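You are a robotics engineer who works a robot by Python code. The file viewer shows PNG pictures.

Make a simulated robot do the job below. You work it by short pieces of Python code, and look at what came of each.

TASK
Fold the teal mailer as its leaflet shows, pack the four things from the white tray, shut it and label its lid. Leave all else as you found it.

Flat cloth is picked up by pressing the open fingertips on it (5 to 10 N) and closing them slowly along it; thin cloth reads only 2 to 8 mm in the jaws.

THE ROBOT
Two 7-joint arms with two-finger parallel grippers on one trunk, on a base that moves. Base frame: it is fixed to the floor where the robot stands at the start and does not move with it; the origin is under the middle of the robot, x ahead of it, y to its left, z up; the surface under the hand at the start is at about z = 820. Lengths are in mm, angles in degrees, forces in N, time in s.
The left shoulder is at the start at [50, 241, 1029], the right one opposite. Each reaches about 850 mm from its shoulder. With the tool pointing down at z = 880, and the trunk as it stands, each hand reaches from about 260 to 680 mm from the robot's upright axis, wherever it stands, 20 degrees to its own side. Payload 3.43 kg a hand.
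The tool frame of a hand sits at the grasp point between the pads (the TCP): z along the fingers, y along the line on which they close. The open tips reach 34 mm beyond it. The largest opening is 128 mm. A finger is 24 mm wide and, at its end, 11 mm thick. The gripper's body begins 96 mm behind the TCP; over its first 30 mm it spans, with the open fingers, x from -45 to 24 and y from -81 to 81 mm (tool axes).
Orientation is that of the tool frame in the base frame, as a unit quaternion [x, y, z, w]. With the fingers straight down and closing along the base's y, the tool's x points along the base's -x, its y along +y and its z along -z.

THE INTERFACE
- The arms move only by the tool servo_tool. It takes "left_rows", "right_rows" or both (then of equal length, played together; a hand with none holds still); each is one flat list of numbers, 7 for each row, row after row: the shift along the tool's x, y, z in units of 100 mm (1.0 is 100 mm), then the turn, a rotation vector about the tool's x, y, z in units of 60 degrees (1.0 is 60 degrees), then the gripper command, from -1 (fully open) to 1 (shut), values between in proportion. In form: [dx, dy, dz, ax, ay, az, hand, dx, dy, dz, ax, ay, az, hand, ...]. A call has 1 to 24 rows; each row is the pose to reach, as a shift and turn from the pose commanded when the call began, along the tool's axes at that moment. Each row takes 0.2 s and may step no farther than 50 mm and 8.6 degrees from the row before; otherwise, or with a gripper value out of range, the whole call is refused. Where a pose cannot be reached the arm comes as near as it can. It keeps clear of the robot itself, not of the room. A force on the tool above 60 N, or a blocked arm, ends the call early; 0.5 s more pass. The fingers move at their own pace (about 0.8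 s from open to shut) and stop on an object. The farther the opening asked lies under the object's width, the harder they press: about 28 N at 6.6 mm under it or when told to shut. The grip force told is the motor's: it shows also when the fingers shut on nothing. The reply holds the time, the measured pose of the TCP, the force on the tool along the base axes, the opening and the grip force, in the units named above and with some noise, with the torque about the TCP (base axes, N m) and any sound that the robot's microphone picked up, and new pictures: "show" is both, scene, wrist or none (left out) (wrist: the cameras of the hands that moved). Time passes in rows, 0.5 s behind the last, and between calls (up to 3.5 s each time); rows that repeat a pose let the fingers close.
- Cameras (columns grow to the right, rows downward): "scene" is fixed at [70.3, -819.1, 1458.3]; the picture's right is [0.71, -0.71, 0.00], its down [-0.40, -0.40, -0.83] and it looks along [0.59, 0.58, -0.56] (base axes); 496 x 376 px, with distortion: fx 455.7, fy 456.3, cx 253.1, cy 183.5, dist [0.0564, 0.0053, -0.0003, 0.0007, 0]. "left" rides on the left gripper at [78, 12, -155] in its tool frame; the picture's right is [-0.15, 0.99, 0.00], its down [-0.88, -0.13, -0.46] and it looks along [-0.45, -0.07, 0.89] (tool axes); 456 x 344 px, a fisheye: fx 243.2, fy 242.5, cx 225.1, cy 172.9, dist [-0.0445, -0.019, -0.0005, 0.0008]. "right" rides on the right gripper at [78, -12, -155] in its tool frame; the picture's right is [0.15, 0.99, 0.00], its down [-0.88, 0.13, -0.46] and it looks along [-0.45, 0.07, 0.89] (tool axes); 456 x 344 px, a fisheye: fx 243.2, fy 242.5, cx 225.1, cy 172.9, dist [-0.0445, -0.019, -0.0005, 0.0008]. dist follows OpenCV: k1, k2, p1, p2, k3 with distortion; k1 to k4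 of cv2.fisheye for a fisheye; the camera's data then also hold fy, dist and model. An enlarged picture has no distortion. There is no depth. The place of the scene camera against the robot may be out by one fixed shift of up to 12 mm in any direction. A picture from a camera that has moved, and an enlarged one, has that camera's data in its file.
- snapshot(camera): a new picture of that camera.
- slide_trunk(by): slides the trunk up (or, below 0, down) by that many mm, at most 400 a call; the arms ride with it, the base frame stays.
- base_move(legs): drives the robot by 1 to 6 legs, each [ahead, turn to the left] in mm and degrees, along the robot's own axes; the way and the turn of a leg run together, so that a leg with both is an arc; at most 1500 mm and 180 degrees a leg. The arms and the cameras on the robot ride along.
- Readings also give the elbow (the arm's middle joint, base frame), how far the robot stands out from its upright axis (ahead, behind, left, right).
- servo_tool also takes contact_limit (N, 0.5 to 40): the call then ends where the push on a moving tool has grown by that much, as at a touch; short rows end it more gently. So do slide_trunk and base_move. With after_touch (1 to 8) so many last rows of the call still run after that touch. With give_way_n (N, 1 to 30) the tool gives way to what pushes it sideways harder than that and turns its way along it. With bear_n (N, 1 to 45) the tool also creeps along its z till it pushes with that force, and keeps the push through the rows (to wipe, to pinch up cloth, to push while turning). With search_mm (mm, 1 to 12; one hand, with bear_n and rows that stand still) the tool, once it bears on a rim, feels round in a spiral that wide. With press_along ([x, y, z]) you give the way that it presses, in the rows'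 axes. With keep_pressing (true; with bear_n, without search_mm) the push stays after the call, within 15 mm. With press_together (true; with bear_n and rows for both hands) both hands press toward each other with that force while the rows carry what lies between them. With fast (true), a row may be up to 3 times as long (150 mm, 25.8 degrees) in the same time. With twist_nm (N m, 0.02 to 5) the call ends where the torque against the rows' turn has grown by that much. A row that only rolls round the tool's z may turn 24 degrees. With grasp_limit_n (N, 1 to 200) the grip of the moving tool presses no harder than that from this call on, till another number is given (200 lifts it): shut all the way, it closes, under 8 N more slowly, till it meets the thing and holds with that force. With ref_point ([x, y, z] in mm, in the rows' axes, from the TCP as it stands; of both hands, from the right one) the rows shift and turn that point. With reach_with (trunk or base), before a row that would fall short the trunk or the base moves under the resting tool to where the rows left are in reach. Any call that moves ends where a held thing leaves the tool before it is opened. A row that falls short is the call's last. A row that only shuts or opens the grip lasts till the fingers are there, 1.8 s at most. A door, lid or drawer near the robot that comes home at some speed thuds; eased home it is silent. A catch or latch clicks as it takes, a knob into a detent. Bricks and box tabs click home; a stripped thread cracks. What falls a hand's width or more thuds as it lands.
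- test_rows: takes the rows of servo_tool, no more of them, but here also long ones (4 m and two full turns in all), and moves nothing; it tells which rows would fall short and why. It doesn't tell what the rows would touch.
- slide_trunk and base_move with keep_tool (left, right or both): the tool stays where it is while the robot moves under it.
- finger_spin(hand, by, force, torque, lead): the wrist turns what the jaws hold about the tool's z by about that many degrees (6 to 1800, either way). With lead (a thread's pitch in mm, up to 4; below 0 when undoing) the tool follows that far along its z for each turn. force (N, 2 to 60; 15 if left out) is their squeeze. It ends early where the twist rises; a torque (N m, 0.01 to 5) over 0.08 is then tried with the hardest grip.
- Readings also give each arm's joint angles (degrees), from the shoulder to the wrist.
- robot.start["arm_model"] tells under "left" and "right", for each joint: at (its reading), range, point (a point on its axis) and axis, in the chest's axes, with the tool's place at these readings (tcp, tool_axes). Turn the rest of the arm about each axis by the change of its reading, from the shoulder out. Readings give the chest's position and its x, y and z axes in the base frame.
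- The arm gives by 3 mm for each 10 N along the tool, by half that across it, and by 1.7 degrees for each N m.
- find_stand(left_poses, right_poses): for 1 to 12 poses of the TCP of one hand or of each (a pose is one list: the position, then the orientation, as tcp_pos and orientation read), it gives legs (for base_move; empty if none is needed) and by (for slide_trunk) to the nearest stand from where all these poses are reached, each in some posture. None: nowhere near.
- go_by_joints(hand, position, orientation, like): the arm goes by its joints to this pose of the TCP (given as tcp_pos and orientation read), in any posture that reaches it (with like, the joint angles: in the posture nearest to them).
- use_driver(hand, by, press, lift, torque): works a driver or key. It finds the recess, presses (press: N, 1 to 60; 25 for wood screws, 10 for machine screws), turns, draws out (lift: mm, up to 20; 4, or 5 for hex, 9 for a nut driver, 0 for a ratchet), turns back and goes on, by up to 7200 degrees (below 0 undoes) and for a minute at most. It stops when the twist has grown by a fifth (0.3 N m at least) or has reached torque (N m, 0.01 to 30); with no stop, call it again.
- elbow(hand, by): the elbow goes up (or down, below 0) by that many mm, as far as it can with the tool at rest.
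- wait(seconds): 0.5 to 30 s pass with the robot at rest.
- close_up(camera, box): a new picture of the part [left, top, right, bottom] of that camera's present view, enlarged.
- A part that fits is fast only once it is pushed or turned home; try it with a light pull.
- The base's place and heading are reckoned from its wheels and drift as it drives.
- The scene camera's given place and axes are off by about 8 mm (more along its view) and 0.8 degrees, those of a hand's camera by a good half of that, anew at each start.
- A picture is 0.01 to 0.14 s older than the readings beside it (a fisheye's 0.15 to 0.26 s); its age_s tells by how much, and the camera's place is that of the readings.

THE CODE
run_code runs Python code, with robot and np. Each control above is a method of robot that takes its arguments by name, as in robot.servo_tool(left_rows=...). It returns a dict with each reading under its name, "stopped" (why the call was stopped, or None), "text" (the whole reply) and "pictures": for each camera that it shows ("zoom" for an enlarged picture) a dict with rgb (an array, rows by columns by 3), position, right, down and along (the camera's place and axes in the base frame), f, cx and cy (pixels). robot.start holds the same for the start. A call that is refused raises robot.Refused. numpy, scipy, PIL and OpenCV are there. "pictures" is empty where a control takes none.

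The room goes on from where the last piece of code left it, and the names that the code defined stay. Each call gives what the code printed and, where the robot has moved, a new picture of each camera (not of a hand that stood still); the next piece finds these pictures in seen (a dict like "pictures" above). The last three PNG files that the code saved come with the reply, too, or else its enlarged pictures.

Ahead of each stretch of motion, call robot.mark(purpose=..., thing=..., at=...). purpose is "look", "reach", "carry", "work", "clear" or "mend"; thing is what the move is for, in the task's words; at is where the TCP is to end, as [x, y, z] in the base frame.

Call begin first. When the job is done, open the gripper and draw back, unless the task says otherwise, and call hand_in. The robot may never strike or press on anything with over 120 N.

Request:
begin()

```text
The code runs in /workdir/runs/start0.
clock: 0.0
left_tcp_pos: [438.6, 38.5, 1007.5]
left_orientation: [-0.001, 1.0, 0.0, 0.0]
left_contact_force: [0.5, -0.2, -0.3]
left_torque: [0.03, -0.02, 0.02]
left_gripper_width: 127.9
left_finger_force: 0.2
left_joint angles: [114.1, 15.0, -83.1, 81.3, -68.2, 105.7, -109.1]
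left_elbow: [325.9, 302.9, 1157.6]
right_tcp_pos: [313.9, -199.5, 1000.2]
right_orientation: [0.0, 1.0, 0.0, -0.001]
right_contact_force: [0.0, -0.9, -0.6]
right_torque: [0.02, -0.01, -0.01]
right_gripper_width: 128.1
right_finger_force: 0.0
right_joint angles: [-17.1, 137.7, 48.4, 120.3, -40.6, 83.7, -124.7]
right_elbow: [132.7, -439.1, 1254.9]
trunk travel left (down, up): [-200.0, 201.0]
robot x, y, heading: [2.5, 2.1, -0.1]
stands out: [484.0, 280.0, 365.0, 510.0]
chest position: [-0.7, -0.6, 1028.3]
chest axes: [[1.0, 0.0, 0.0], [0.0, 1.0, 0.0], [0.0, 0.0, 1.0]]
at 0 s; pictures: scene, right, left
```

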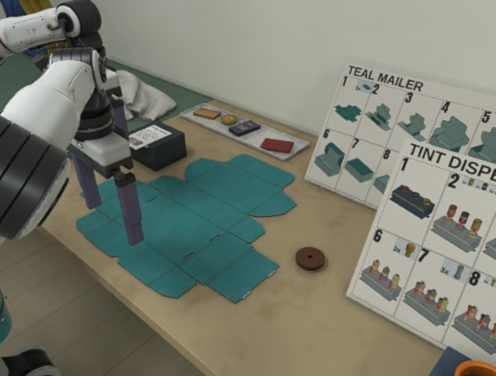

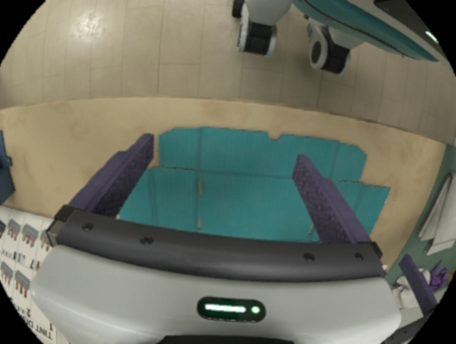

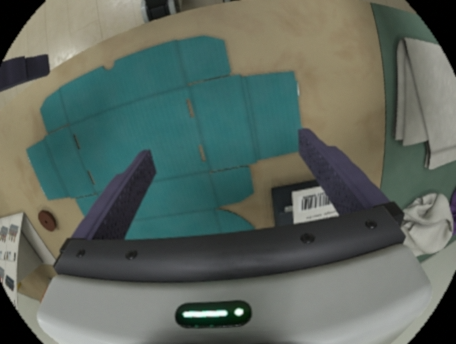

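```python
import pprint
print(robot.start.keys())
pprint.pprint(robot.start['arm_model'])
for k,v in robot.start['pictures'].items():
    print(k,{a:b for a,b in v.items() if a!='rgb'})
from PIL import Image
def save(p,name):
    Image.fromarray(p['rgb']).save(name)
r=robot.close_up(camera='scene',box=[295,55,496,215]); save(r['pictures']['zoom'],'a.png')
print(r['text'])
print({a:b for a,b in r['pictures']['zoom'].items() if a!='rgb'}, r['pictures']['zoom']['rgb'].shape)
r=robot.close_up(camera='scene',box=[60,130,310,320]); save(r['pictures']['zoom'],'b.png')
r=robot.close_up(camera='scene',box=[170,80,320,180]); save(r['pictures']['zoom'],'c.png')
```

```text
dict_keys(['stopped', 'text', 'clock', 'left_tcp_pos', 'left_orientation', 'left_contact_force', 'left_torque', 'left_gripper_width', 'left_finger_force', 'left_joint angles', 'left_elbow', 'right_tcp_pos', 'right_orientation', 'right_contact_force', 'right_torque', 'right_gripper_width', 'right_finger_force', 'right_joint angles', 'right_elbow', 'trunk travel left (down, up)', 'robot x, y, heading', 'stands out', 'chest position', 'chest axes', 'pictures', 'arm_model'])
{'left': {'at': [114.09, 14.98, -83.15, 81.29, -68.22, 105.68, -109.13],
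          'axis': [[0.0, -1.0, 0.0],
                   [-0.4082, 0.0, 0.9129],
                   [-0.8819, -0.2584, -0.3943],
                   [0.4334, -0.1152, -0.8938],
                   [-0.3169, 0.909, -0.2709],
                   [0.9442, 0.3293, 0.0003],
                   [-0.0005, 0.0005, 1.0]],
          'point': [[50.0, 176.7, 0.0],
                    [50.0, 241.1, 0.0],
                    [132.0, 265.2, 36.7],
                    [327.1, 302.1, 126.5],
                    [374.4, 222.8, 159.7],
                    [439.0, 37.4, 214.9],
                    [439.1, 37.4, 159.9]],
          'range': [[-66.0, 170.0],
                    [-23.0, 147.0],
                    [-147.0, 147.0],
                    [2.0, 144.0],
                    [-164.0, 164.0],
                    [-115.0, 115.0],
                    [-172.0, 172.0]],
          'slides': [False, False, False, False, False, False, False],
          'tcp': [439.2, 37.3, -21.1],
          'tool_axes': [[-1.0, -0.0016, -0.0005],
                        [-0.0016, 1.0, -0.0005],
                        [0.0005, -0.0005, -1.0]]},
 'right': {'at': [-17.1, 137.67, 48.39, 120.28, -40.64, 83.67, -124.69],
           'axis': [[0.0, -1.0, 0.0],
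                    [-0.9558, 0.0, 0.2941],
                    [0.2174, -0.6733, 0.7066],
                    [-0.5831, 0.4909, 0.6472],
                    [0.5664, 0.8169, -0.1093],
                    [-0.8218, 0.5697, -0.0003],
                    [0.0007, 0.0006, -1.0]],
           'point': [[50.0, -176.8, 0.0],
                     [50.0, -241.2, 0.0],
                     [70.2, -303.8, 65.7],
                     [133.1, -438.8, 224.8],
                     [199.1, -366.5, 229.4],
                     [314.6, -199.8, 207.1],
                     [314.7, -199.8, 152.1]],
           'range': [[-66.0, 170.0],
                     [-23.0, 147.0],
                     [-147.0, 147.0],
                     [2.0, 144.0],
                     [-164.0, 164.0],
                     [-115.0, 115.0],
                     [-172.0, 172.0]],
           'slides': [False, False, False, False, False, False, False],
           'tcp': [314.8, -199.7, -28.9],
           'tool_axes': [[-1.0, 0.0008, -0.0007],
                         [0.0008, 1.0, 0.0006],
                         [0.0007, 0.0006, -1.0]]}}
scene {'position': array([  70.3, -819.1, 1458.3]), 'right': array([ 0.7052, -0.709 ,  0.    ]), 'down': array([-0.398 , -0.3959, -0.8276]), 'along': array([ 0.5867,  0.5836, -0.5614]), 'f': 455.7, 'cx': 253.1, 'cy': 183.5, 'fy': 456.3, 'dist': array([ 0.0564,  0.0053, -0.0003,  0.0007,  0.    ]), 'model': 'radial', 'age_s': 0.022}
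right {'position': array([ 236. , -210.4, 1154.5]), 'right': array([-0.1447,  0.9894,  0.0018]), 'down': array([0.8802, 0.1279, 0.4571]), 'along': array([ 0.4521,  0.0677, -0.8894]), 'f': 243.2, 'cx': 225.1, 'cy': 172.9, 'fy': 242.5, 'dist': array([-0.0445, -0.019 , -0.0005,  0.0008]), 'model': 'fisheye', 'age_s': 0.234}
left {'position': array([ 361.5,   49.3, 1164.3]), 'right': array([ 0.1455,  0.9894, -0.0021]), 'down': array([ 0.8812, -0.1286,  0.4549]), 'along': array([ 0.4498, -0.068 , -0.8906]), 'f': 243.2, 'cx': 225.1, 'cy': 172.9, 'fy': 242.5, 'dist': array([-0.0445, -0.019 , -0.0005,  0.0008]), 'model': 'fisheye', 'age_s': 0.22}
2.36 times; it has an f, cx and cy of its own
{'position': array([  70.3, -819.1, 1458.3]), 'right': array([ 0.7052, -0.709 ,  0.    ]), 'down': array([-0.398 , -0.3959, -0.8276]), 'along': array([ 0.5867,  0.5836, -0.5614]), 'f': 1074.6, 'cx': -82.8, 'cy': 301.0, 'age_s': 0.022} (375, 496, 3)
at 0 s; pictures: a.png, b.png, c.png
```

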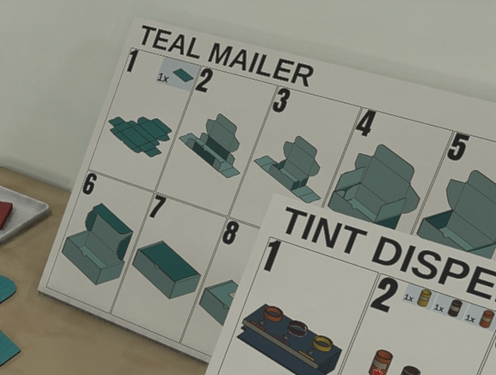

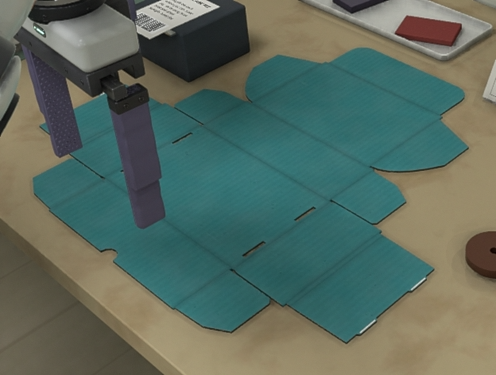

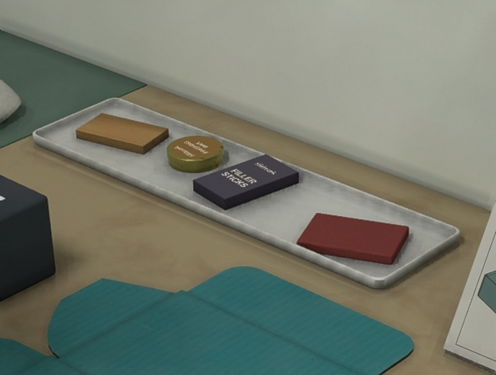

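```python
def zoom(cam,box,name,scale=2):
    r=robot.close_up(camera=cam,box=list(box)); p=r['pictures']['zoom']
    im=Image.fromarray(p['rgb']); 
    if scale!=1: im=im.resize((im.width*scale,im.height*scale),Image.LANCZOS)
    im.save(name); return p
zoom('scene',[325,70,415,138],'a.png')
zoom('scene',[395,85,495,160],'b.png')
zoom('scene',[305,125,405,200],'c.png')
```

```text
at 0 s; pictures: a.png, b.png, c.png
```

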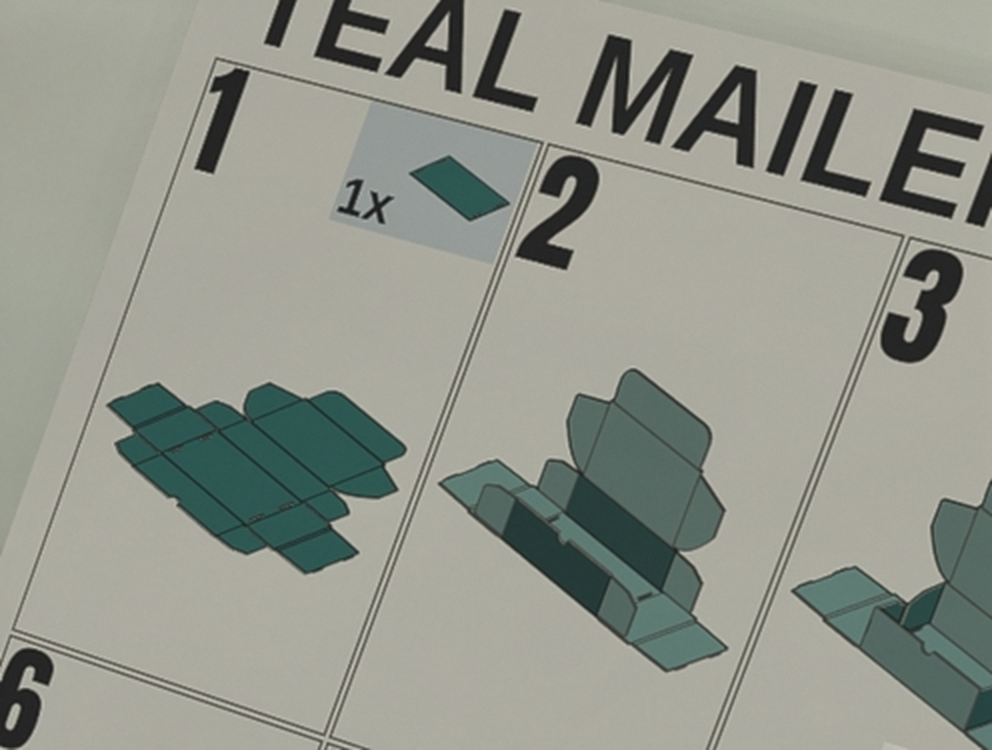

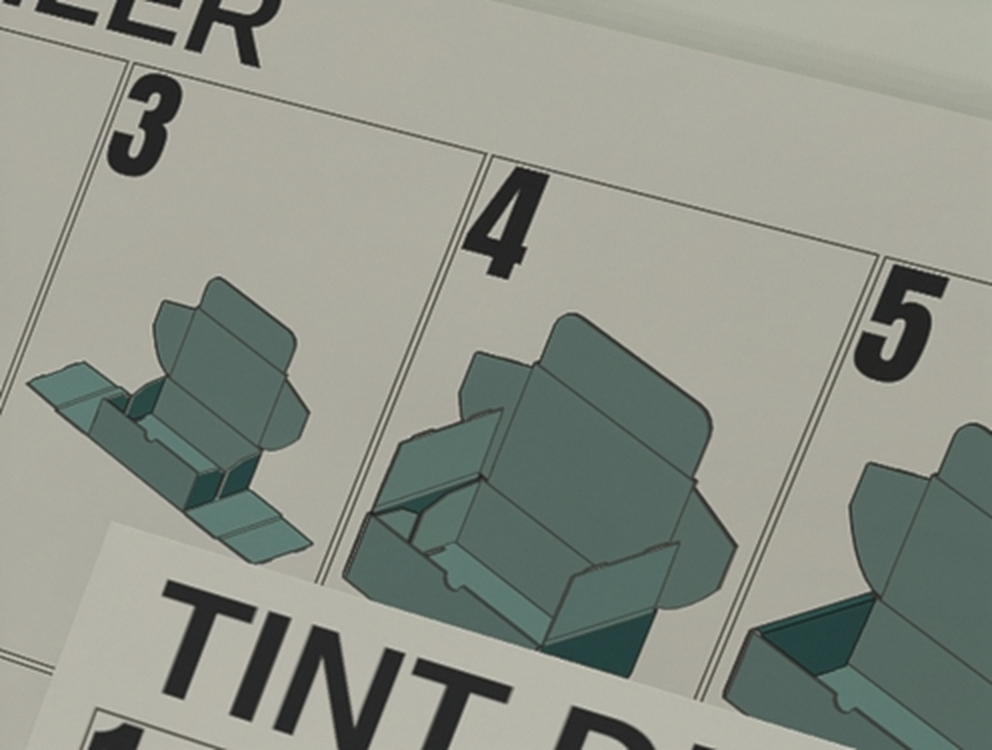

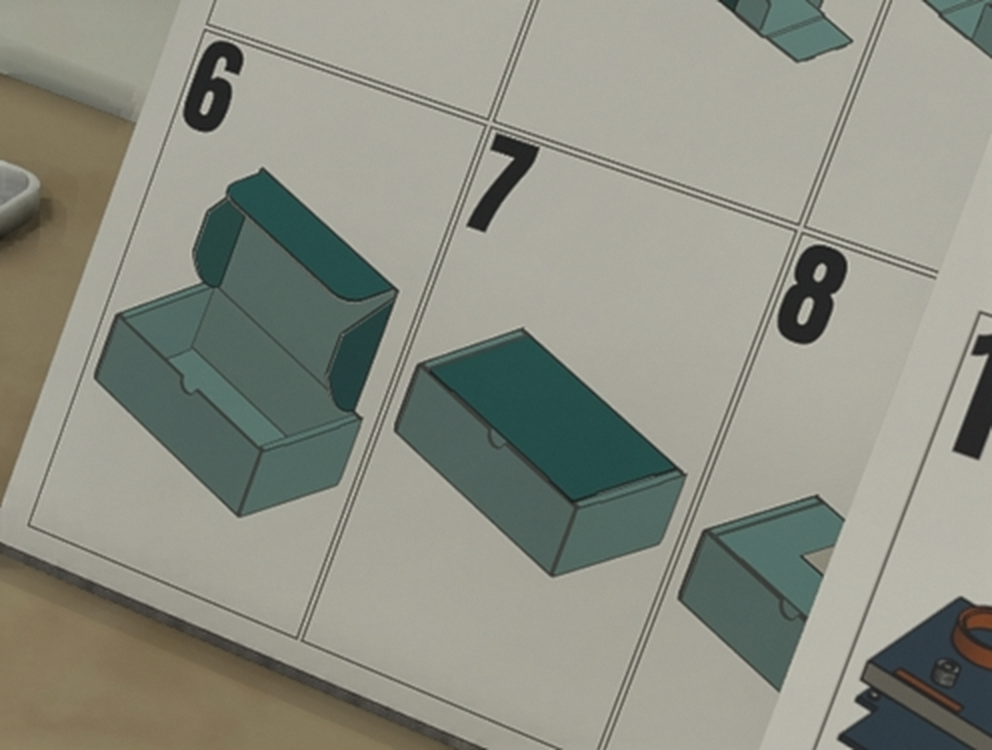

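```python
zoom('scene',[115,110,195,175],'a.png')
zoom('left',[250,150,400,260],'b.png')
zoom('left',[10,10,330,250],'c.png')
```

```text
at 0 s; pictures: a.png, b.png, c.png
```

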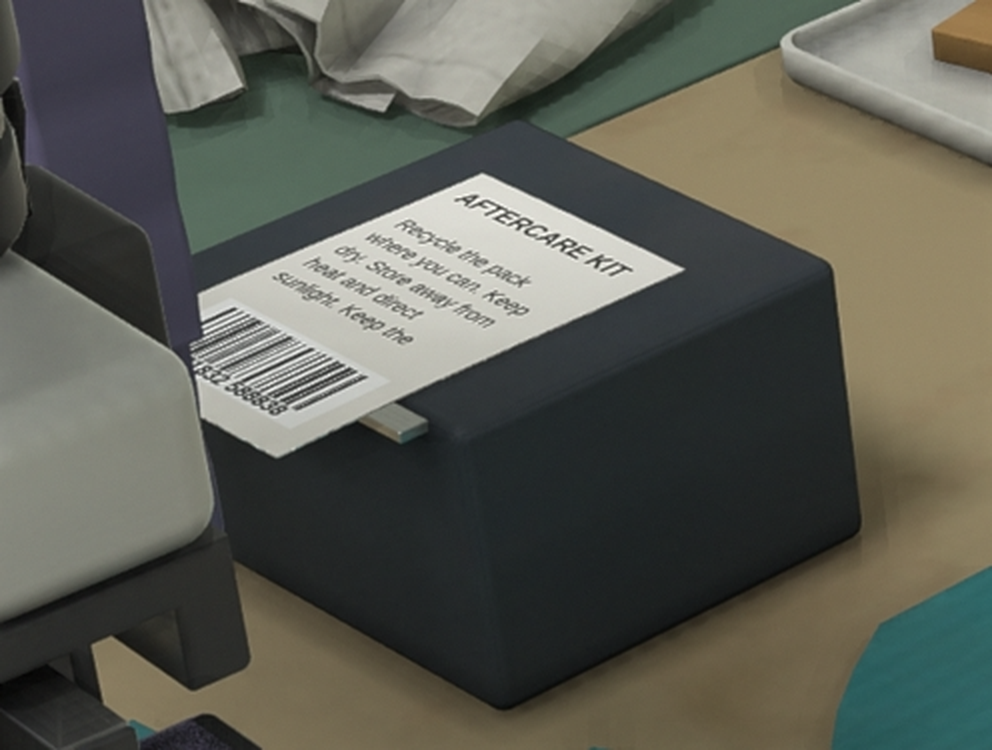

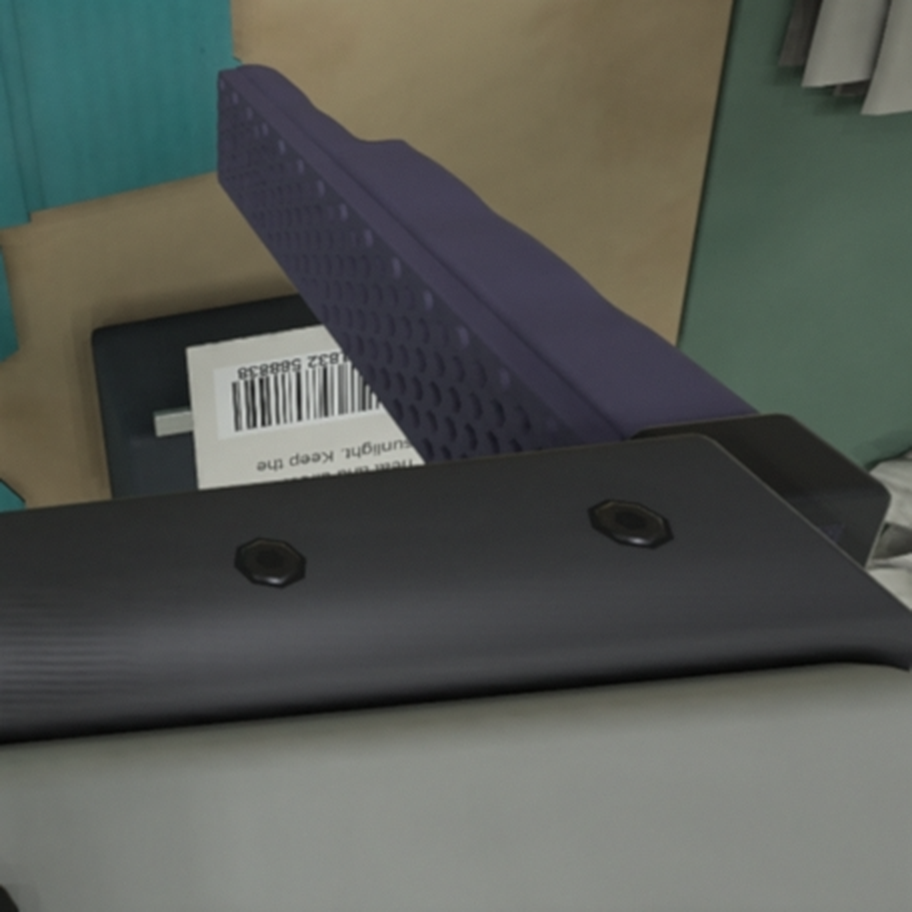

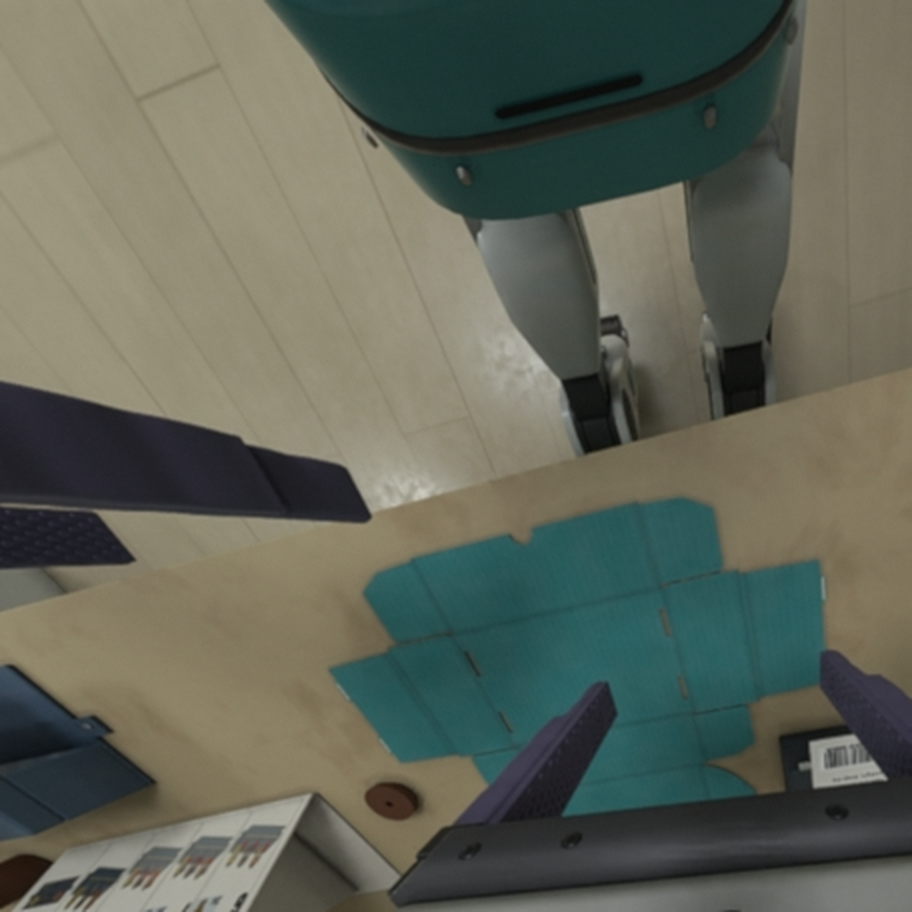

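```python
import cv2
from PIL import ImageDraw
from scipy.spatial.transform import Rotation as Rot, Slerp
def proj(p,X):
    X=np.asarray(X,float); d=X-p['position']
    x=d@p['right']; y=d@p['down']; z=d@p['along']
    fy=p.get('fy',p['f']); m=p.get('model')
    if m=='fisheye':
        r=np.hypot(x,y); th=np.arctan2(r,z); k=p['dist']
        td=th*(1+k[0]*th**2+k[1]*th**4+k[2]*th**6+k[3]*th**8)
        s=td/np.maximum(r,1e-9); u=x*s; v=y*s
    else:
        z=np.where(z<1,np.nan,z)
        u=x/z; v=y/z
        if m=='radial':
            k=p['dist']; r2=u*u+v*v; c=1+k[0]*r2+k[1]*r2**2+k[4]*r2**3
            u,v=u*c+2*k[2]*u*v+k[3]*(r2+2*u*u), v*c+k[2]*(r2+2*v*v)+2*k[3]*u*v
    return np.stack([p['f']*u+p['cx'],fy*v+p['cy']],-1)
def ray(p,u,v):
    fy=p.get('fy',p['f']); m=p.get('model')
    a=(u-p['cx'])/p['f']; b=(v-p['cy'])/fy
    if m=='fisheye':
        td=np.hypot(a,b); th=td; k=p['dist']
        for i in range(30): th=td/(1+k[0]*th**2+k[1]*th**4+k[2]*th**6+k[3]*th**8)
        s=np.sin(th)/max(td,1e-9); d=np.array([a*s,b*s,np.cos(th)])
    else:
        if m=='radial':
            a,b=cv2.undistortPoints(np.array([[[a,b]]]),np.eye(3),np.array(p['dist']))[0,0]
        d=np.array([a,b,1.]); d/=np.linalg.norm(d)
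    return d[0]*p['right']+d[1]*p['down']+d[2]*p['along']
def onz(p,u,v,z):
    d=ray(p,u,v); t=(z-p['position'][2])/d[2]; return p['position']+t*d
def onplane(p,u,v,P0,n):
    d=ray(p,u,v); t=((np.asarray(P0)-p['position'])@n)/(d@n); return p['position']+t*d
def tri(obs):
    A=np.zeros((3,3)); b=np.zeros(3); L=[]
    for p,u,v in obs:
        d=ray(p,u,v); M=np.eye(3)-np.outer(d,d); A+=M; b+=M@p['position']; L.append((M,p['position']))
    X=np.linalg.solve(A,b); return X,[round(float(np.linalg.norm(M@(X-o))),1) for M,o in L]
def tiles(cam,x0,y0,x1,y1,w=80,h=60):
    out=[]
    nx=int(np.ceil((x1-x0)/(w*0.85))); ny=int(np.ceil((y1-y0)/(h*0.85)))
    for xa in np.linspace(x0,max(x0,x1-w),nx):
        for ya in np.linspace(y0,max(y0,y1-h),ny):
            out.append(robot.close_up(camera=cam,box=[int(xa),int(ya),int(xa)+w,int(ya)+h])['pictures']['zoom'])
    return out
def ortho(ps,xr,yr,z,s=2.0,name=None,grid=50):
    # up = +x, left = +y
    xs=xr[1]-np.arange(int((xr[1]-xr[0])*s))/s; ys=yr[1]-np.arange(int((yr[1]-yr[0])*s))/s
    X,Y=np.meshgrid(xs,ys,indexing='ij'); P=np.stack([X,Y,np.full_like(X,z)],-1)
    acc=np.zeros(P.shape); wt=np.zeros(X.shape)
    for p in ps:
        uv=np.nan_to_num(proj(p,P),nan=-100).astype(np.float32); H,W=p['rgb'].shape[:2]
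        im=cv2.remap(p['rgb'],uv[...,0],uv[...,1],cv2.INTER_CUBIC)
        w=np.clip(np.minimum(np.minimum(uv[...,0],W-1-uv[...,0]),np.minimum(uv[...,1],H-1-uv[...,1])),0,40)
        acc+=im*w[...,None]; wt+=w
    img=(acc/np.maximum(wt,1e-6)[...,None]).astype(np.uint8)
    im=Image.fromarray(img); d=ImageDraw.Draw(im)
    if grid:
        for x in range(int(np.ceil(xr[0]/grid)*grid),int(xr[1]),grid):
            d.text((2,(xr[1]-x)*s-5),str(x),fill=(255,255,0))
            for y in range(int(np.ceil(yr[0]/grid)*grid),int(yr[1]),grid):
                u,v=(yr[1]-y)*s,(xr[1]-x)*s; d.line([u-3,v,u+3,v],fill=(255,255,0)); d.line([u,v-3,u,v+3],fill=(255,255,0))
        for y in range(int(np.ceil(yr[0]/grid)*grid),int(yr[1]),grid): d.text(((yr[1]-y)*s-8,2),str(y),fill=(255,255,0))
    if name: im.save(name)
    return img
S0=tiles('scene',60,90,340,320,82,62)
L0=tiles('left',20,20,350,250,76,76)
R0=tiles('right',100,100,410,250,76,76)
print(len(S0),len(L0),len(R0))
ortho(S0,(260,900),(-420,260),821,1.7,'a.png');
ortho(L0,(260,660),(-400,200),821,2,'b.png');
ortho(R0,(260,660),(-400,200),821,2,'c.png');
```

```text
25 24 15
at 0 s; pictures: a.png, b.png, c.png
```

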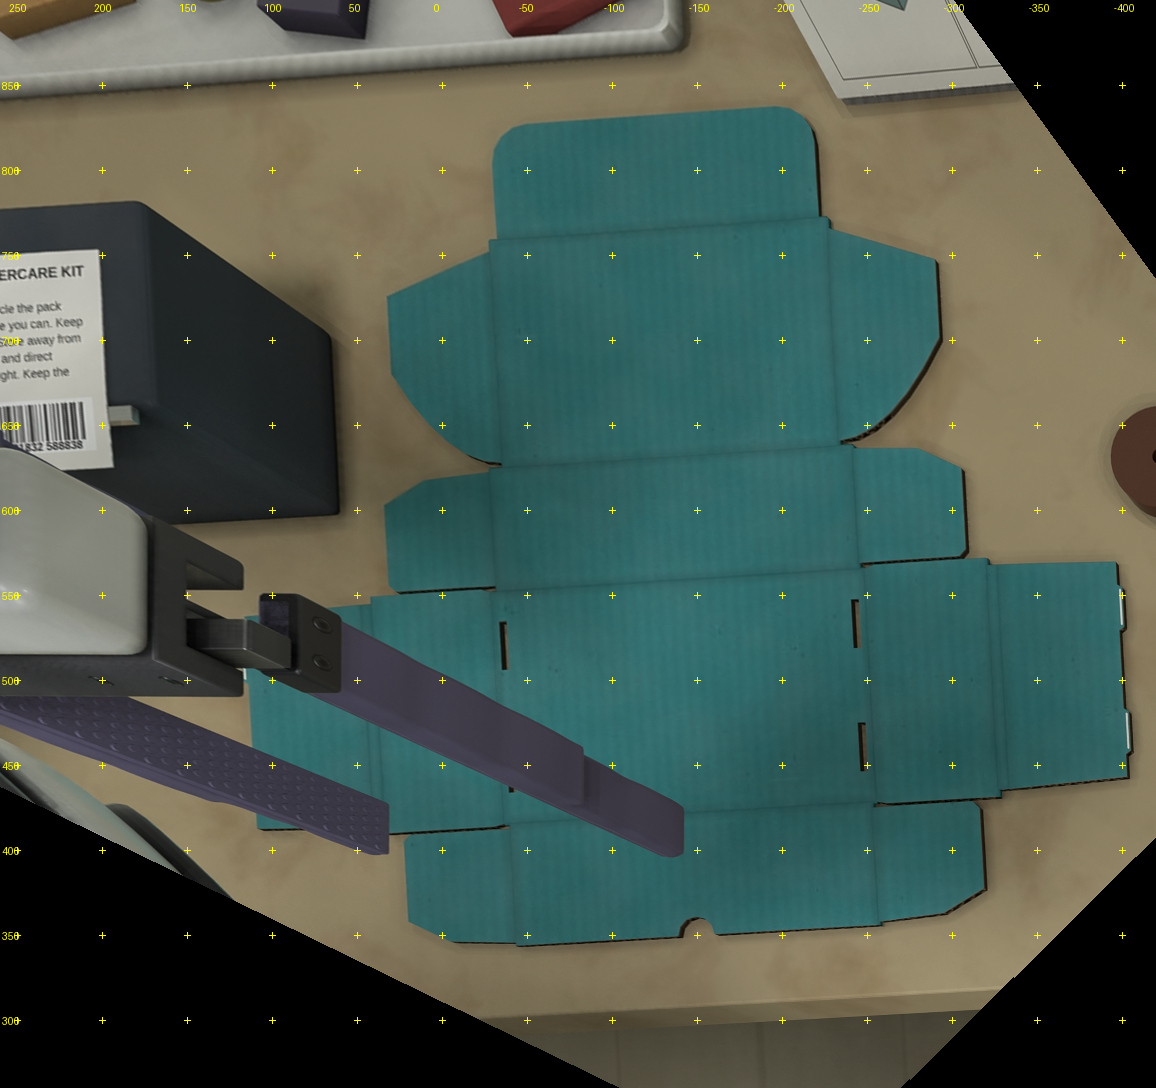

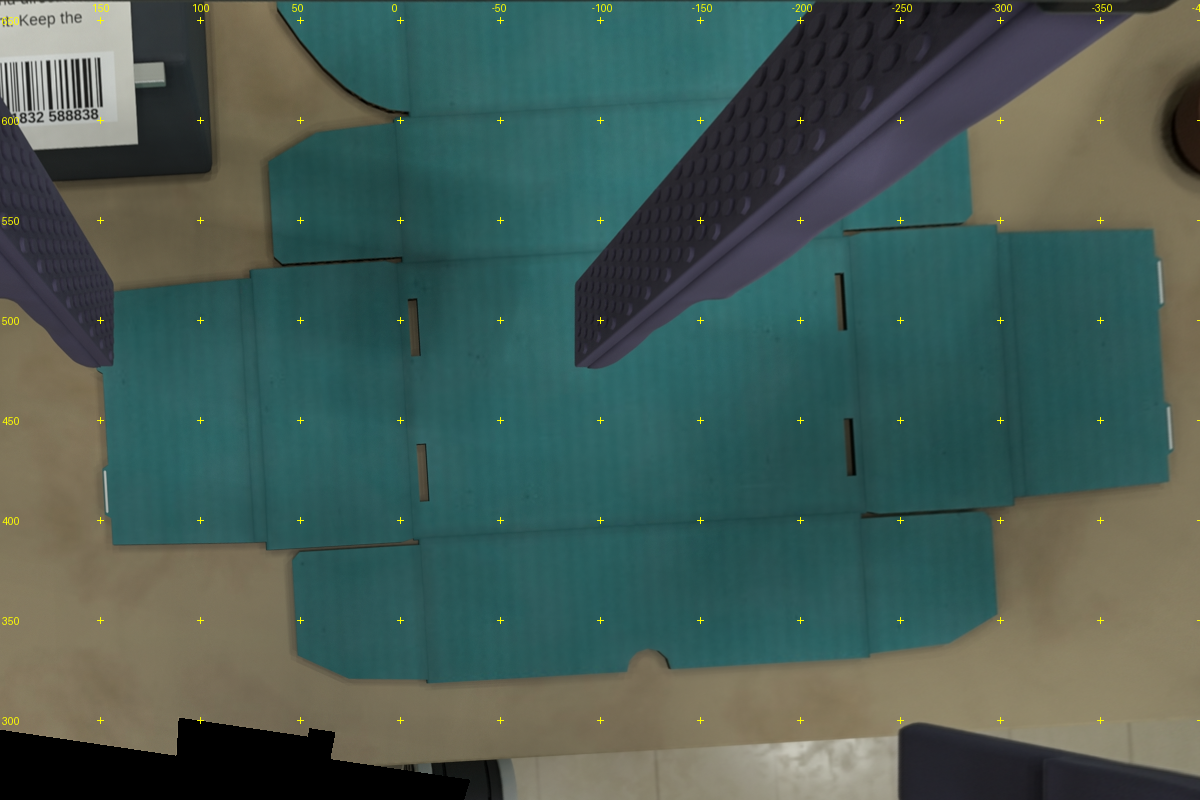

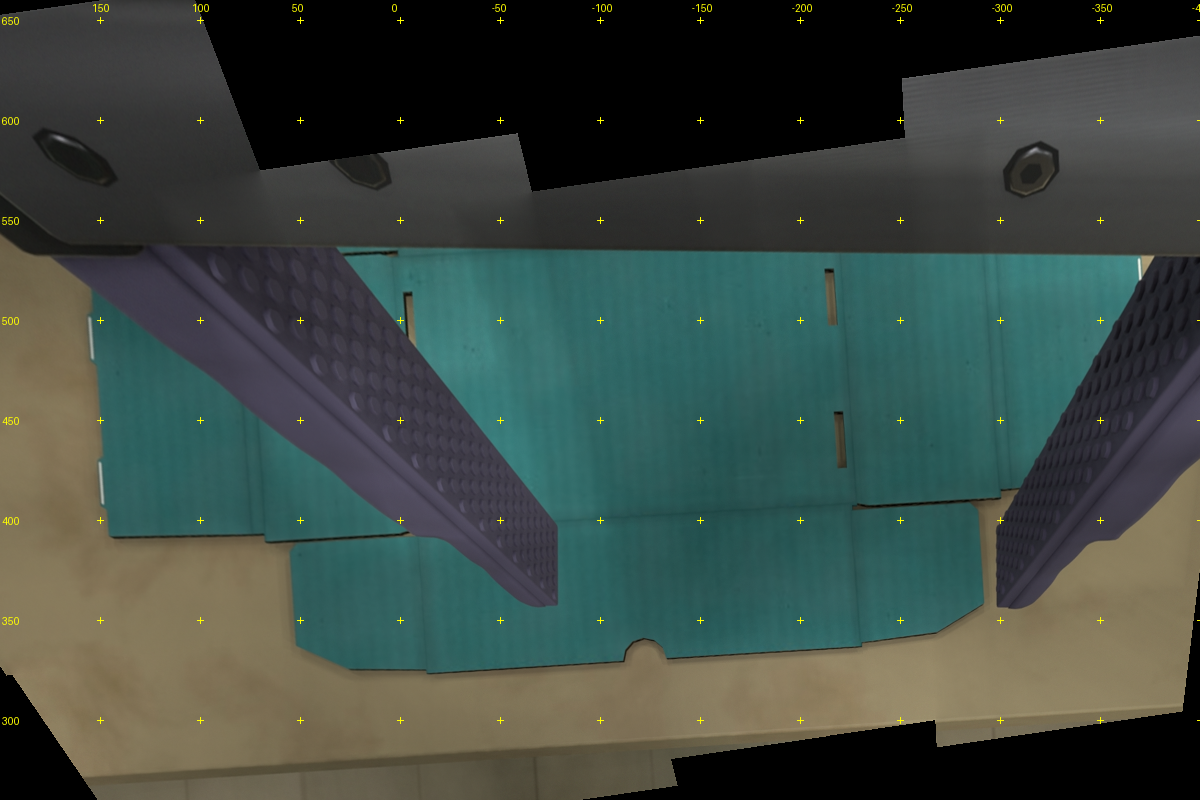

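```python
zs=zoom('scene',[75,180,160,250],'a.png')
zl=zoom('left',[0,40,70,110],'b.png')
zr=zoom('right',[100,110,175,185],'c.png')
for z in (zs,zl,zr): print({a:b for a,b in z.items() if a!='rgb'})
```

```text
{'position': array([  70.3, -819.1, 1458.3]), 'right': array([ 0.7052, -0.709 ,  0.    ]), 'down': array([-0.398 , -0.3959, -0.8276]), 'along': array([ 0.5867,  0.5836, -0.5614]), 'f': 2453.6, 'cx': 973.5, 'cy': 18.7, 'age_s': 0.022}
{'position': array([ 361.5,   49.3, 1164.3]), 'right': array([ 0.1455,  0.9894, -0.0021]), 'down': array([ 0.8812, -0.1286,  0.4549]), 'along': array([ 0.4498, -0.068 , -0.8906]), 'f': 250.3, 'cx': 536.5, 'cy': 536.5, 'age_s': 0.22}
{'position': array([ 236. , -210.4, 1154.5]), 'right': array([-0.1447,  0.9894,  0.0018]), 'down': array([0.8802, 0.1279, 0.4571]), 'along': array([ 0.4521,  0.0677, -0.8894]), 'f': 1188.0, 'cx': 704.5, 'cy': 372.1, 'age_s': 0.234}
at 0 s; pictures: a.png, b.png, c.png
```

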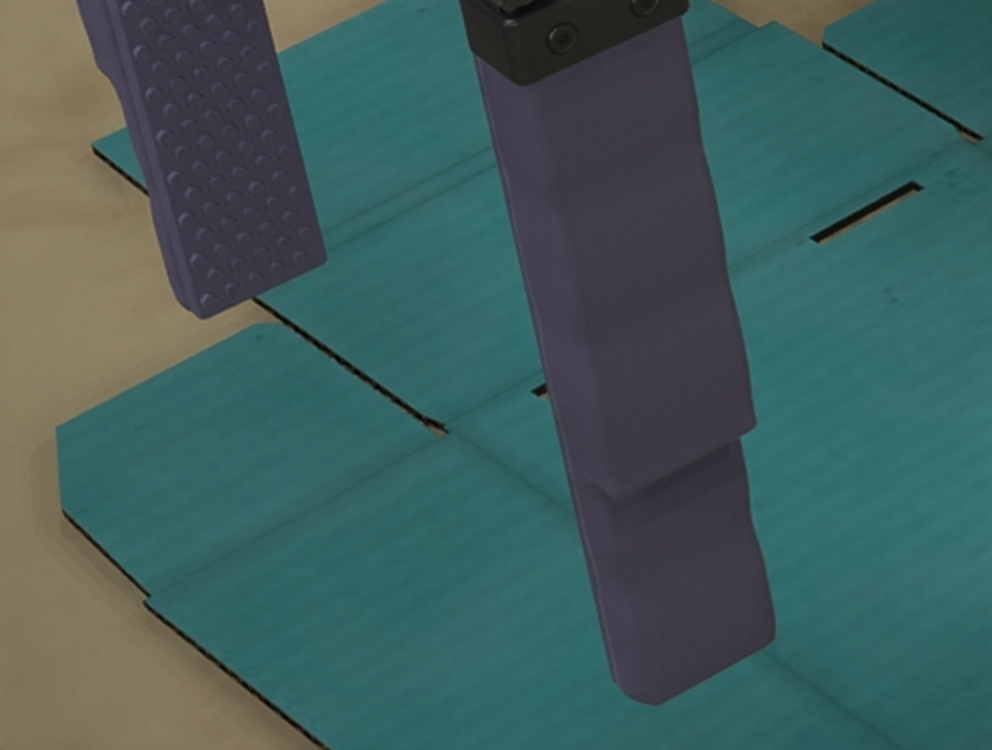

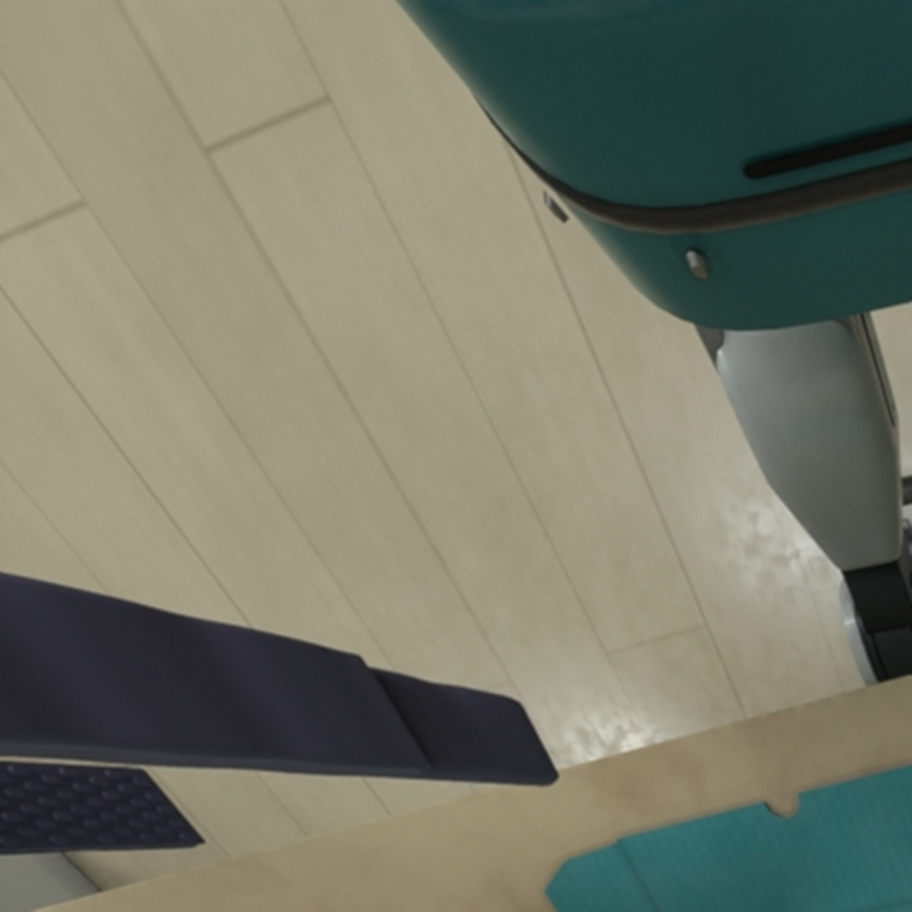

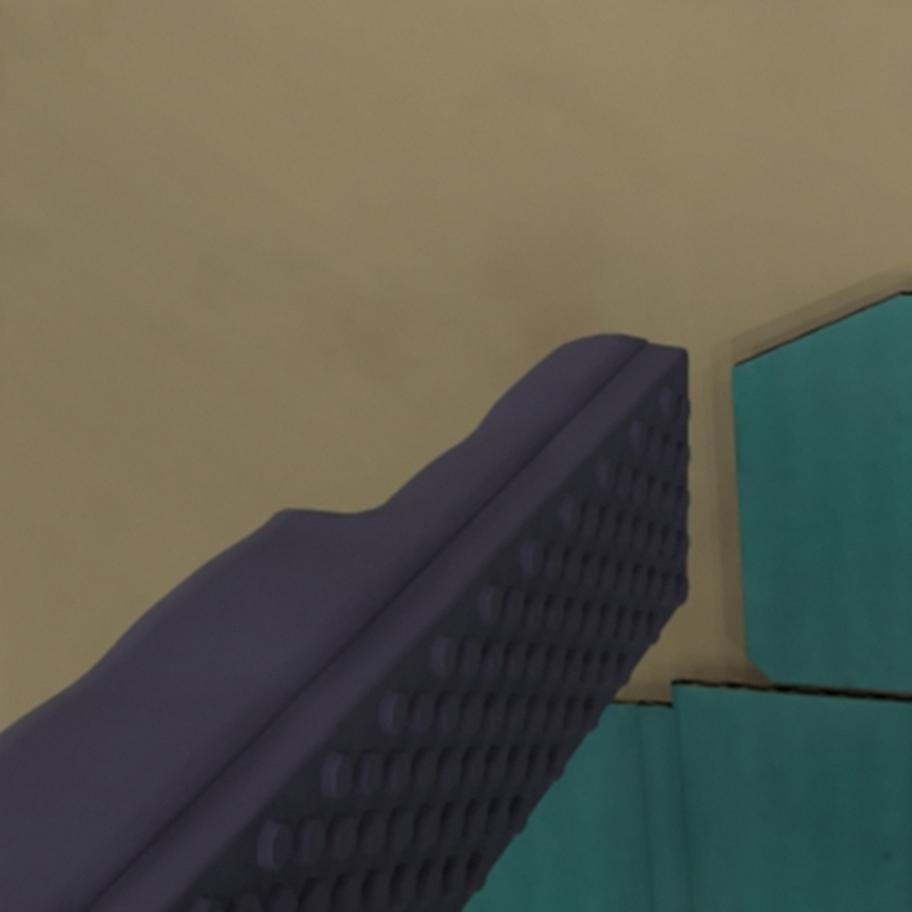

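```python
def crop(ps,x,y,z,half=10,s=8):
    return ortho(ps,(x-half,x+half),(y-half,y+half),z,s,None,0)
# rough places per camera (x,y) from the top views
pts={
 'FWl':[(344,-43.5),(319,-13.5),(323.5,-13.5)],
 'FWr':[(356,-259),(332,-234.5),(337,-230.5)],
 'FEl':[(358.5,19.5),(332.5,51.5),(337.5,52)],
 'FEr':[(377,-320),(353,-298.5),(358.5,-291.5)],
 'ILf':[(412.5,108.5),(388,144),(392,145.5)],
 'ORf':[(431,-329),(408,-307),(411.5,-300)],
 'sRf':[(461,-247),(437,-225),(441,-220.5)],
 'sRb':[(533.5,-243.5),(509.5,-220.5),(512,-216)],
 'sLb':[(520.5,-36.5),(496.5,-7),(501,-5)],
 'IRf':[(442,-404),(419.5,-384),None],
 'IRb':[(569.5,-397),(545.5,-376),None],
 'BEl':[(603,34),(580,66),None],
 'ORb':[(571.5,-321),(547.5,-298),None],
 'OLf':[None,(385.5,67),(389,67.5)],
}
def sheet(keys,name):
    rows=[]
    for c,ps in enumerate((S0,L0,R0)):
        row=[]
        for k in keys:
            q=pts[k][c]
            im=np.zeros((160,160,3),np.uint8) if q is None else crop(ps,q[0],q[1],821)
            im=np.clip(im.astype(float)*1.5,0,255).astype(np.uint8).copy()
            im[80,:,0]=255; im[:,80,0]=255; im[:,0]=255; im[0]=255
            cv2.putText(im,k,(3,14),0,0.45,(255,255,0))
            row.append(im)
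        rows.append(np.hstack(row))
    Image.fromarray(np.vstack(rows)).save(name)
ks=list(pts)
sheet(ks[:7],'a.png'); sheet(ks[7:],'b.png')
```

```text
at 0 s; pictures: a.png, b.png
```

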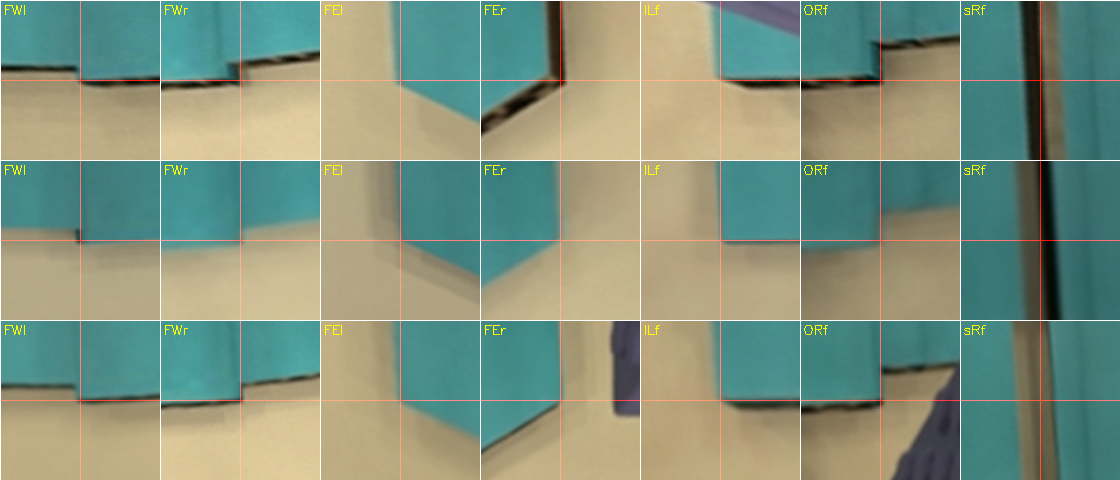

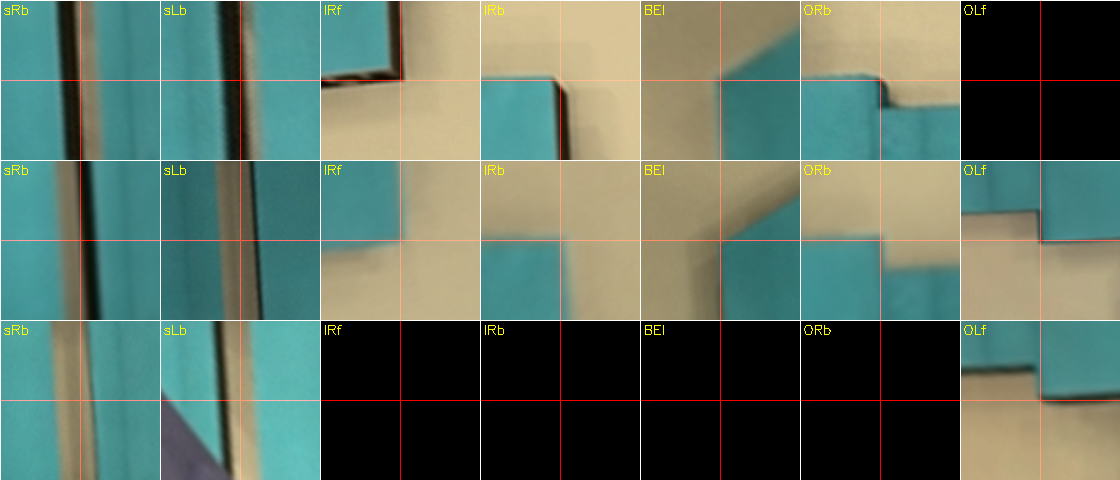

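```python
def Rq(q): return Rot.from_quat(q).as_matrix()
st=robot.start
Z={}
ims=[]
for h in ('left','right'):
    p=st['pictures'][h]; T=np.array(st[h+'_tcp_pos']); R=Rq(st[h+'_orientation'])
    for sy in (-1,1):
        c=proj(p,T+R@np.array([0,sy*64,34]))
        z=robot.close_up(camera=h,box=[int(c[0]-30),int(c[1]-30),int(c[0]+30),int(c[1]+30)])['pictures']['zoom']
        Z[h,sy]=z
        im=np.clip(z['rgb'].astype(float)*1.6,0,255).astype(np.uint8).copy()
        for sx in (-1,1):
            u=proj(z,T+R@np.array([sx*12,sy*64,34])); print(h,sy,sx,u.round(1))
            cv2.circle(im,(int(round(u[0])),int(round(u[1]))),2,(255,0,0),-1)
        ims.append(im)
Image.fromarray(np.vstack([np.hstack(ims[:2]),np.hstack(ims[2:])])).save('a.png'); print(ims[0].shape)
T=np.array(st['right_tcp_pos']); R=Rq(st['right_orientation'])
for sx in (-1,1): print(proj(zs,T+R@np.array([sx*12,64,34]))*2, proj(zs,T+R@np.array([sx*12,-64,34]))*2, proj(zl,T+R@np.array([sx*12,-64,34]))*2)
```

```text
left -1 -1 [267.9 318.8]
left -1 1 [215.4 150.6]
left 1 -1 [216.1 326.1]
left 1 1 [215.4 149.5]
right -1 -1 [245.  328.5]
right -1 1 [244.7 151.7]
right 1 -1 [194.5 320.3]
right 1 1 [247.6 150.8]
(456, 456, 3)
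[136.29280743 245.20674207] [549.4823842  597.25907888] [207.07687481 848.89578861]
[  2.39296232 306.37537563] [409.91495842 671.37826345] [141.91020883 772.77133367]
at 0 s; pictures: a.png
```

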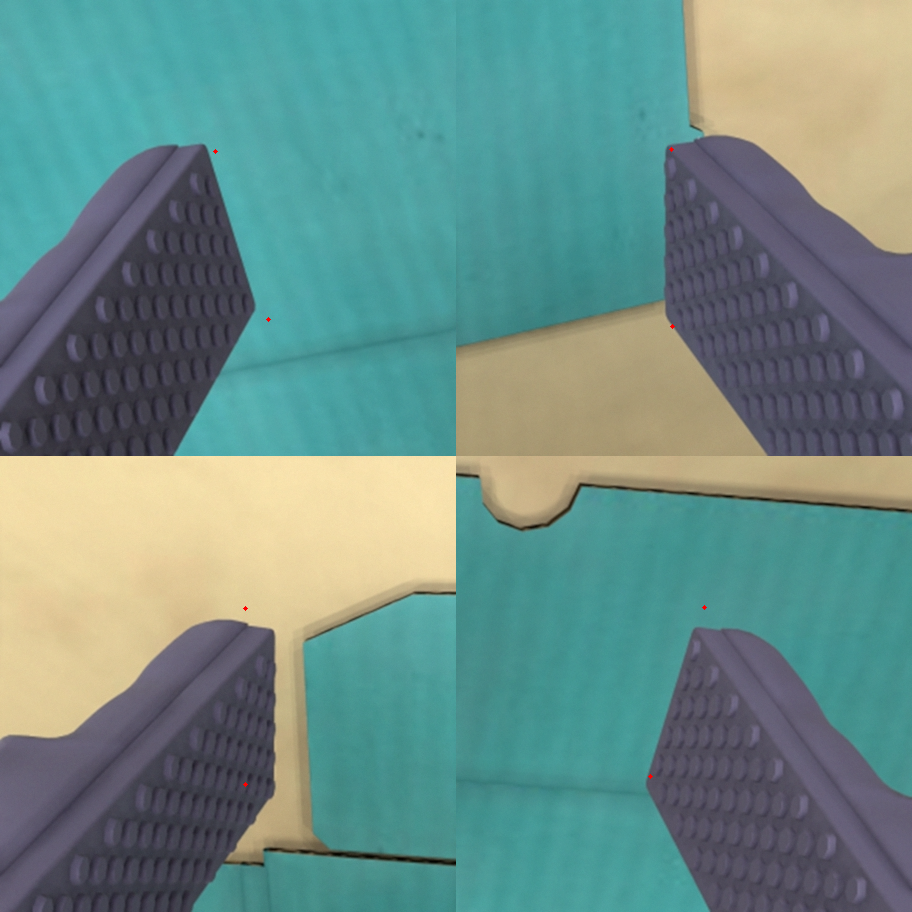

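```python
from scipy.optimize import least_squares
CAL={'scene':np.zeros(6),'left':np.zeros(6),'right':np.zeros(6)}
def fix(p,cam,c=None):
    c=CAL[cam] if c is None else c
    q=dict(p); M=np.stack([p['right'],p['down'],p['along']],1)
    q['position']=p['position']+M@c[:3]
    M2=M@Rot.from_rotvec(np.radians(c[3:])).as_matrix()
    q['right'],q['down'],q['along']=M2.T; return q
off={'FWl':[(80,78),(82,82),(80,80)],'FWr':[(74,77),(82,82),(80,80)],'FEl':[(78,83),(80,80),(80,81)],'FEr':[(68,76),(79,80),(79,80)],
'ILf':[(80,77),(83,81),(80,80)],'ORf':[(72,76),(81,84),(81,81)],'IRf':[(68,71),(84,82),None],'IRb':[(73,77),(85,77),None],'BEl':[(79,78),(81,81),None],'ORb':[(76,77),(83,77),None],'OLf':[None,(81,81),(80,78)]}
cams=['scene','left','right']
base={c:{k:v for k,v in st['pictures'][c].items() if k not in('rgb',)} for c in cams}
OBS=[] # (cam, pic, key or known xyz, unit dir in cam axes, sigma rad)
def camdir(p,d): return np.array([d@p['right'],d@p['down'],d@p['along']])/np.linalg.norm(d)
for k,o in off.items():
    for i,c in enumerate(cams):
        if o[i] is None: continue
        X=np.array([pts[k][i][0]-(o[i][1]-80)/8,pts[k][i][1]-(o[i][0]-80)/8,821])
        d=X-base[c]['position']; OBS.append((c,base[c],k,camdir(base[c],d),0.4/np.linalg.norm(d)))
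fo={('left',-1):[(256,308),(206,145)],('left',1):[(210,316),(212,146)],('right',-1):[(274,337),(273,173)],('right',1):[(191,327),(240,172)]}
for (h,sy),o in fo.items():
    T=np.array(st[h+'_tcp_pos']); R=Rq(st[h+'_orientation'])
    for sx,u in zip((-1,1),o):
        OBS.append((h,base[h],T+R@np.array([sx*11.5,sy*64,34]),camdir(base[h],ray(Z[h,sy],*u)),0.5/215))
T=np.array(st['right_tcp_pos']); R=Rq(st['right_orientation'])
for sx,u in ((1,(204,320)),(-1,(327,260))):
    OBS.append(('scene',base['scene'],T+R@np.array([sx*11.5,64,34]),camdir(base['scene'],ray(zs,u[0]/2,u[1]/2)),0.8/850))
OBS.append(('left',base['left'],T+R@np.array([-11.5,-64,34]),camdir(base['left'],ray(zl,203/2,843/2)),2/380))
keys=list(off)
def BA(planar):
    def res(x):
        C={c:x[6*i:6*i+6] for i,c in enumerate(cams)}; P={k:x[19+3*i:22+3*i] for i,k in enumerate(keys)}; r=[]
        for c,p,k,d,s in OBS:
            q=fix(p,c,C[c]); X=P[k] if isinstance(k,str) else k
            r+=list((camdir(q,X-q['position'])-d)/s)
        r+=list(C['scene']/np.array([9,9,12,.6,.6,.6]))
        for h in('left','right'): r+=list(C[h]/np.array([3,3,4,.4,.4,.4]))
        r+=[(P[k][2]-x[18])/planar for k in keys]
        return np.array(r)
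    x0=np.r_[np.zeros(18),821,np.array([[*pts[k][1],821] for k in keys]).ravel()]
    return least_squares(res,x0)
for pl in (10,0.3):
    s=BA(pl); x=s.x; print(pl,s.cost,x[:18].reshape(3,6).round(2),x[18])
    for i,k in enumerate(keys): print(k,x[19+3*i:22+3*i].round(1))
```

```text
10 8.964112210340609 [[-12.45   2.22  -4.42   0.24  -1.13   0.31]
 [  0.35   0.55   0.79  -0.1    0.17  -0.13]
 [  0.54  -0.22  -7.1    0.28  -0.47  -0.14]] 820.874517525811
FWl [320.5 -13.4 820.2]
FWr [ 334.3 -234.1  820.4]
FEl [334.1  52.  820.6]
FEr [ 355.7 -296.2  821.5]
ILf [389.  144.5 820.8]
ORf [ 410.  -305.3  821.1]
IRf [ 421.8 -381.4  821.8]
IRb [ 548.2 -373.8  821.6]
BEl [581.5  67.3 820.8]
ORb [ 550.4 -296.6  821. ]
OLf [386.9  67.7 819.9]
0.3 11.089958415902451 [[-11.25   2.16  -5.61   0.21  -1.17   0.38]
 [ -0.23   0.65   0.55  -0.08   0.31  -0.1 ]
 [  0.31  -0.1   -6.99   0.32  -0.41  -0.13]] 820.2988469497349
FWl [320.4 -13.2 820.2]
FWr [ 334.3 -233.9  820.1]
FEl [334.   52.3 820.3]
FEr [ 355.9 -296.2  820.4]
ILf [389.  145.1 820.4]
ORf [ 410.2 -305.2  820.3]
IRf [ 422.2 -381.5  820.4]
IRb [ 548.8 -374.   820.3]
BEl [581.9  67.7 820.3]
ORb [ 550.8 -296.7  820.2]
OLf [386.7  67.9 820.2]
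at 0 s; pictures: none, as the robot has not moved
```

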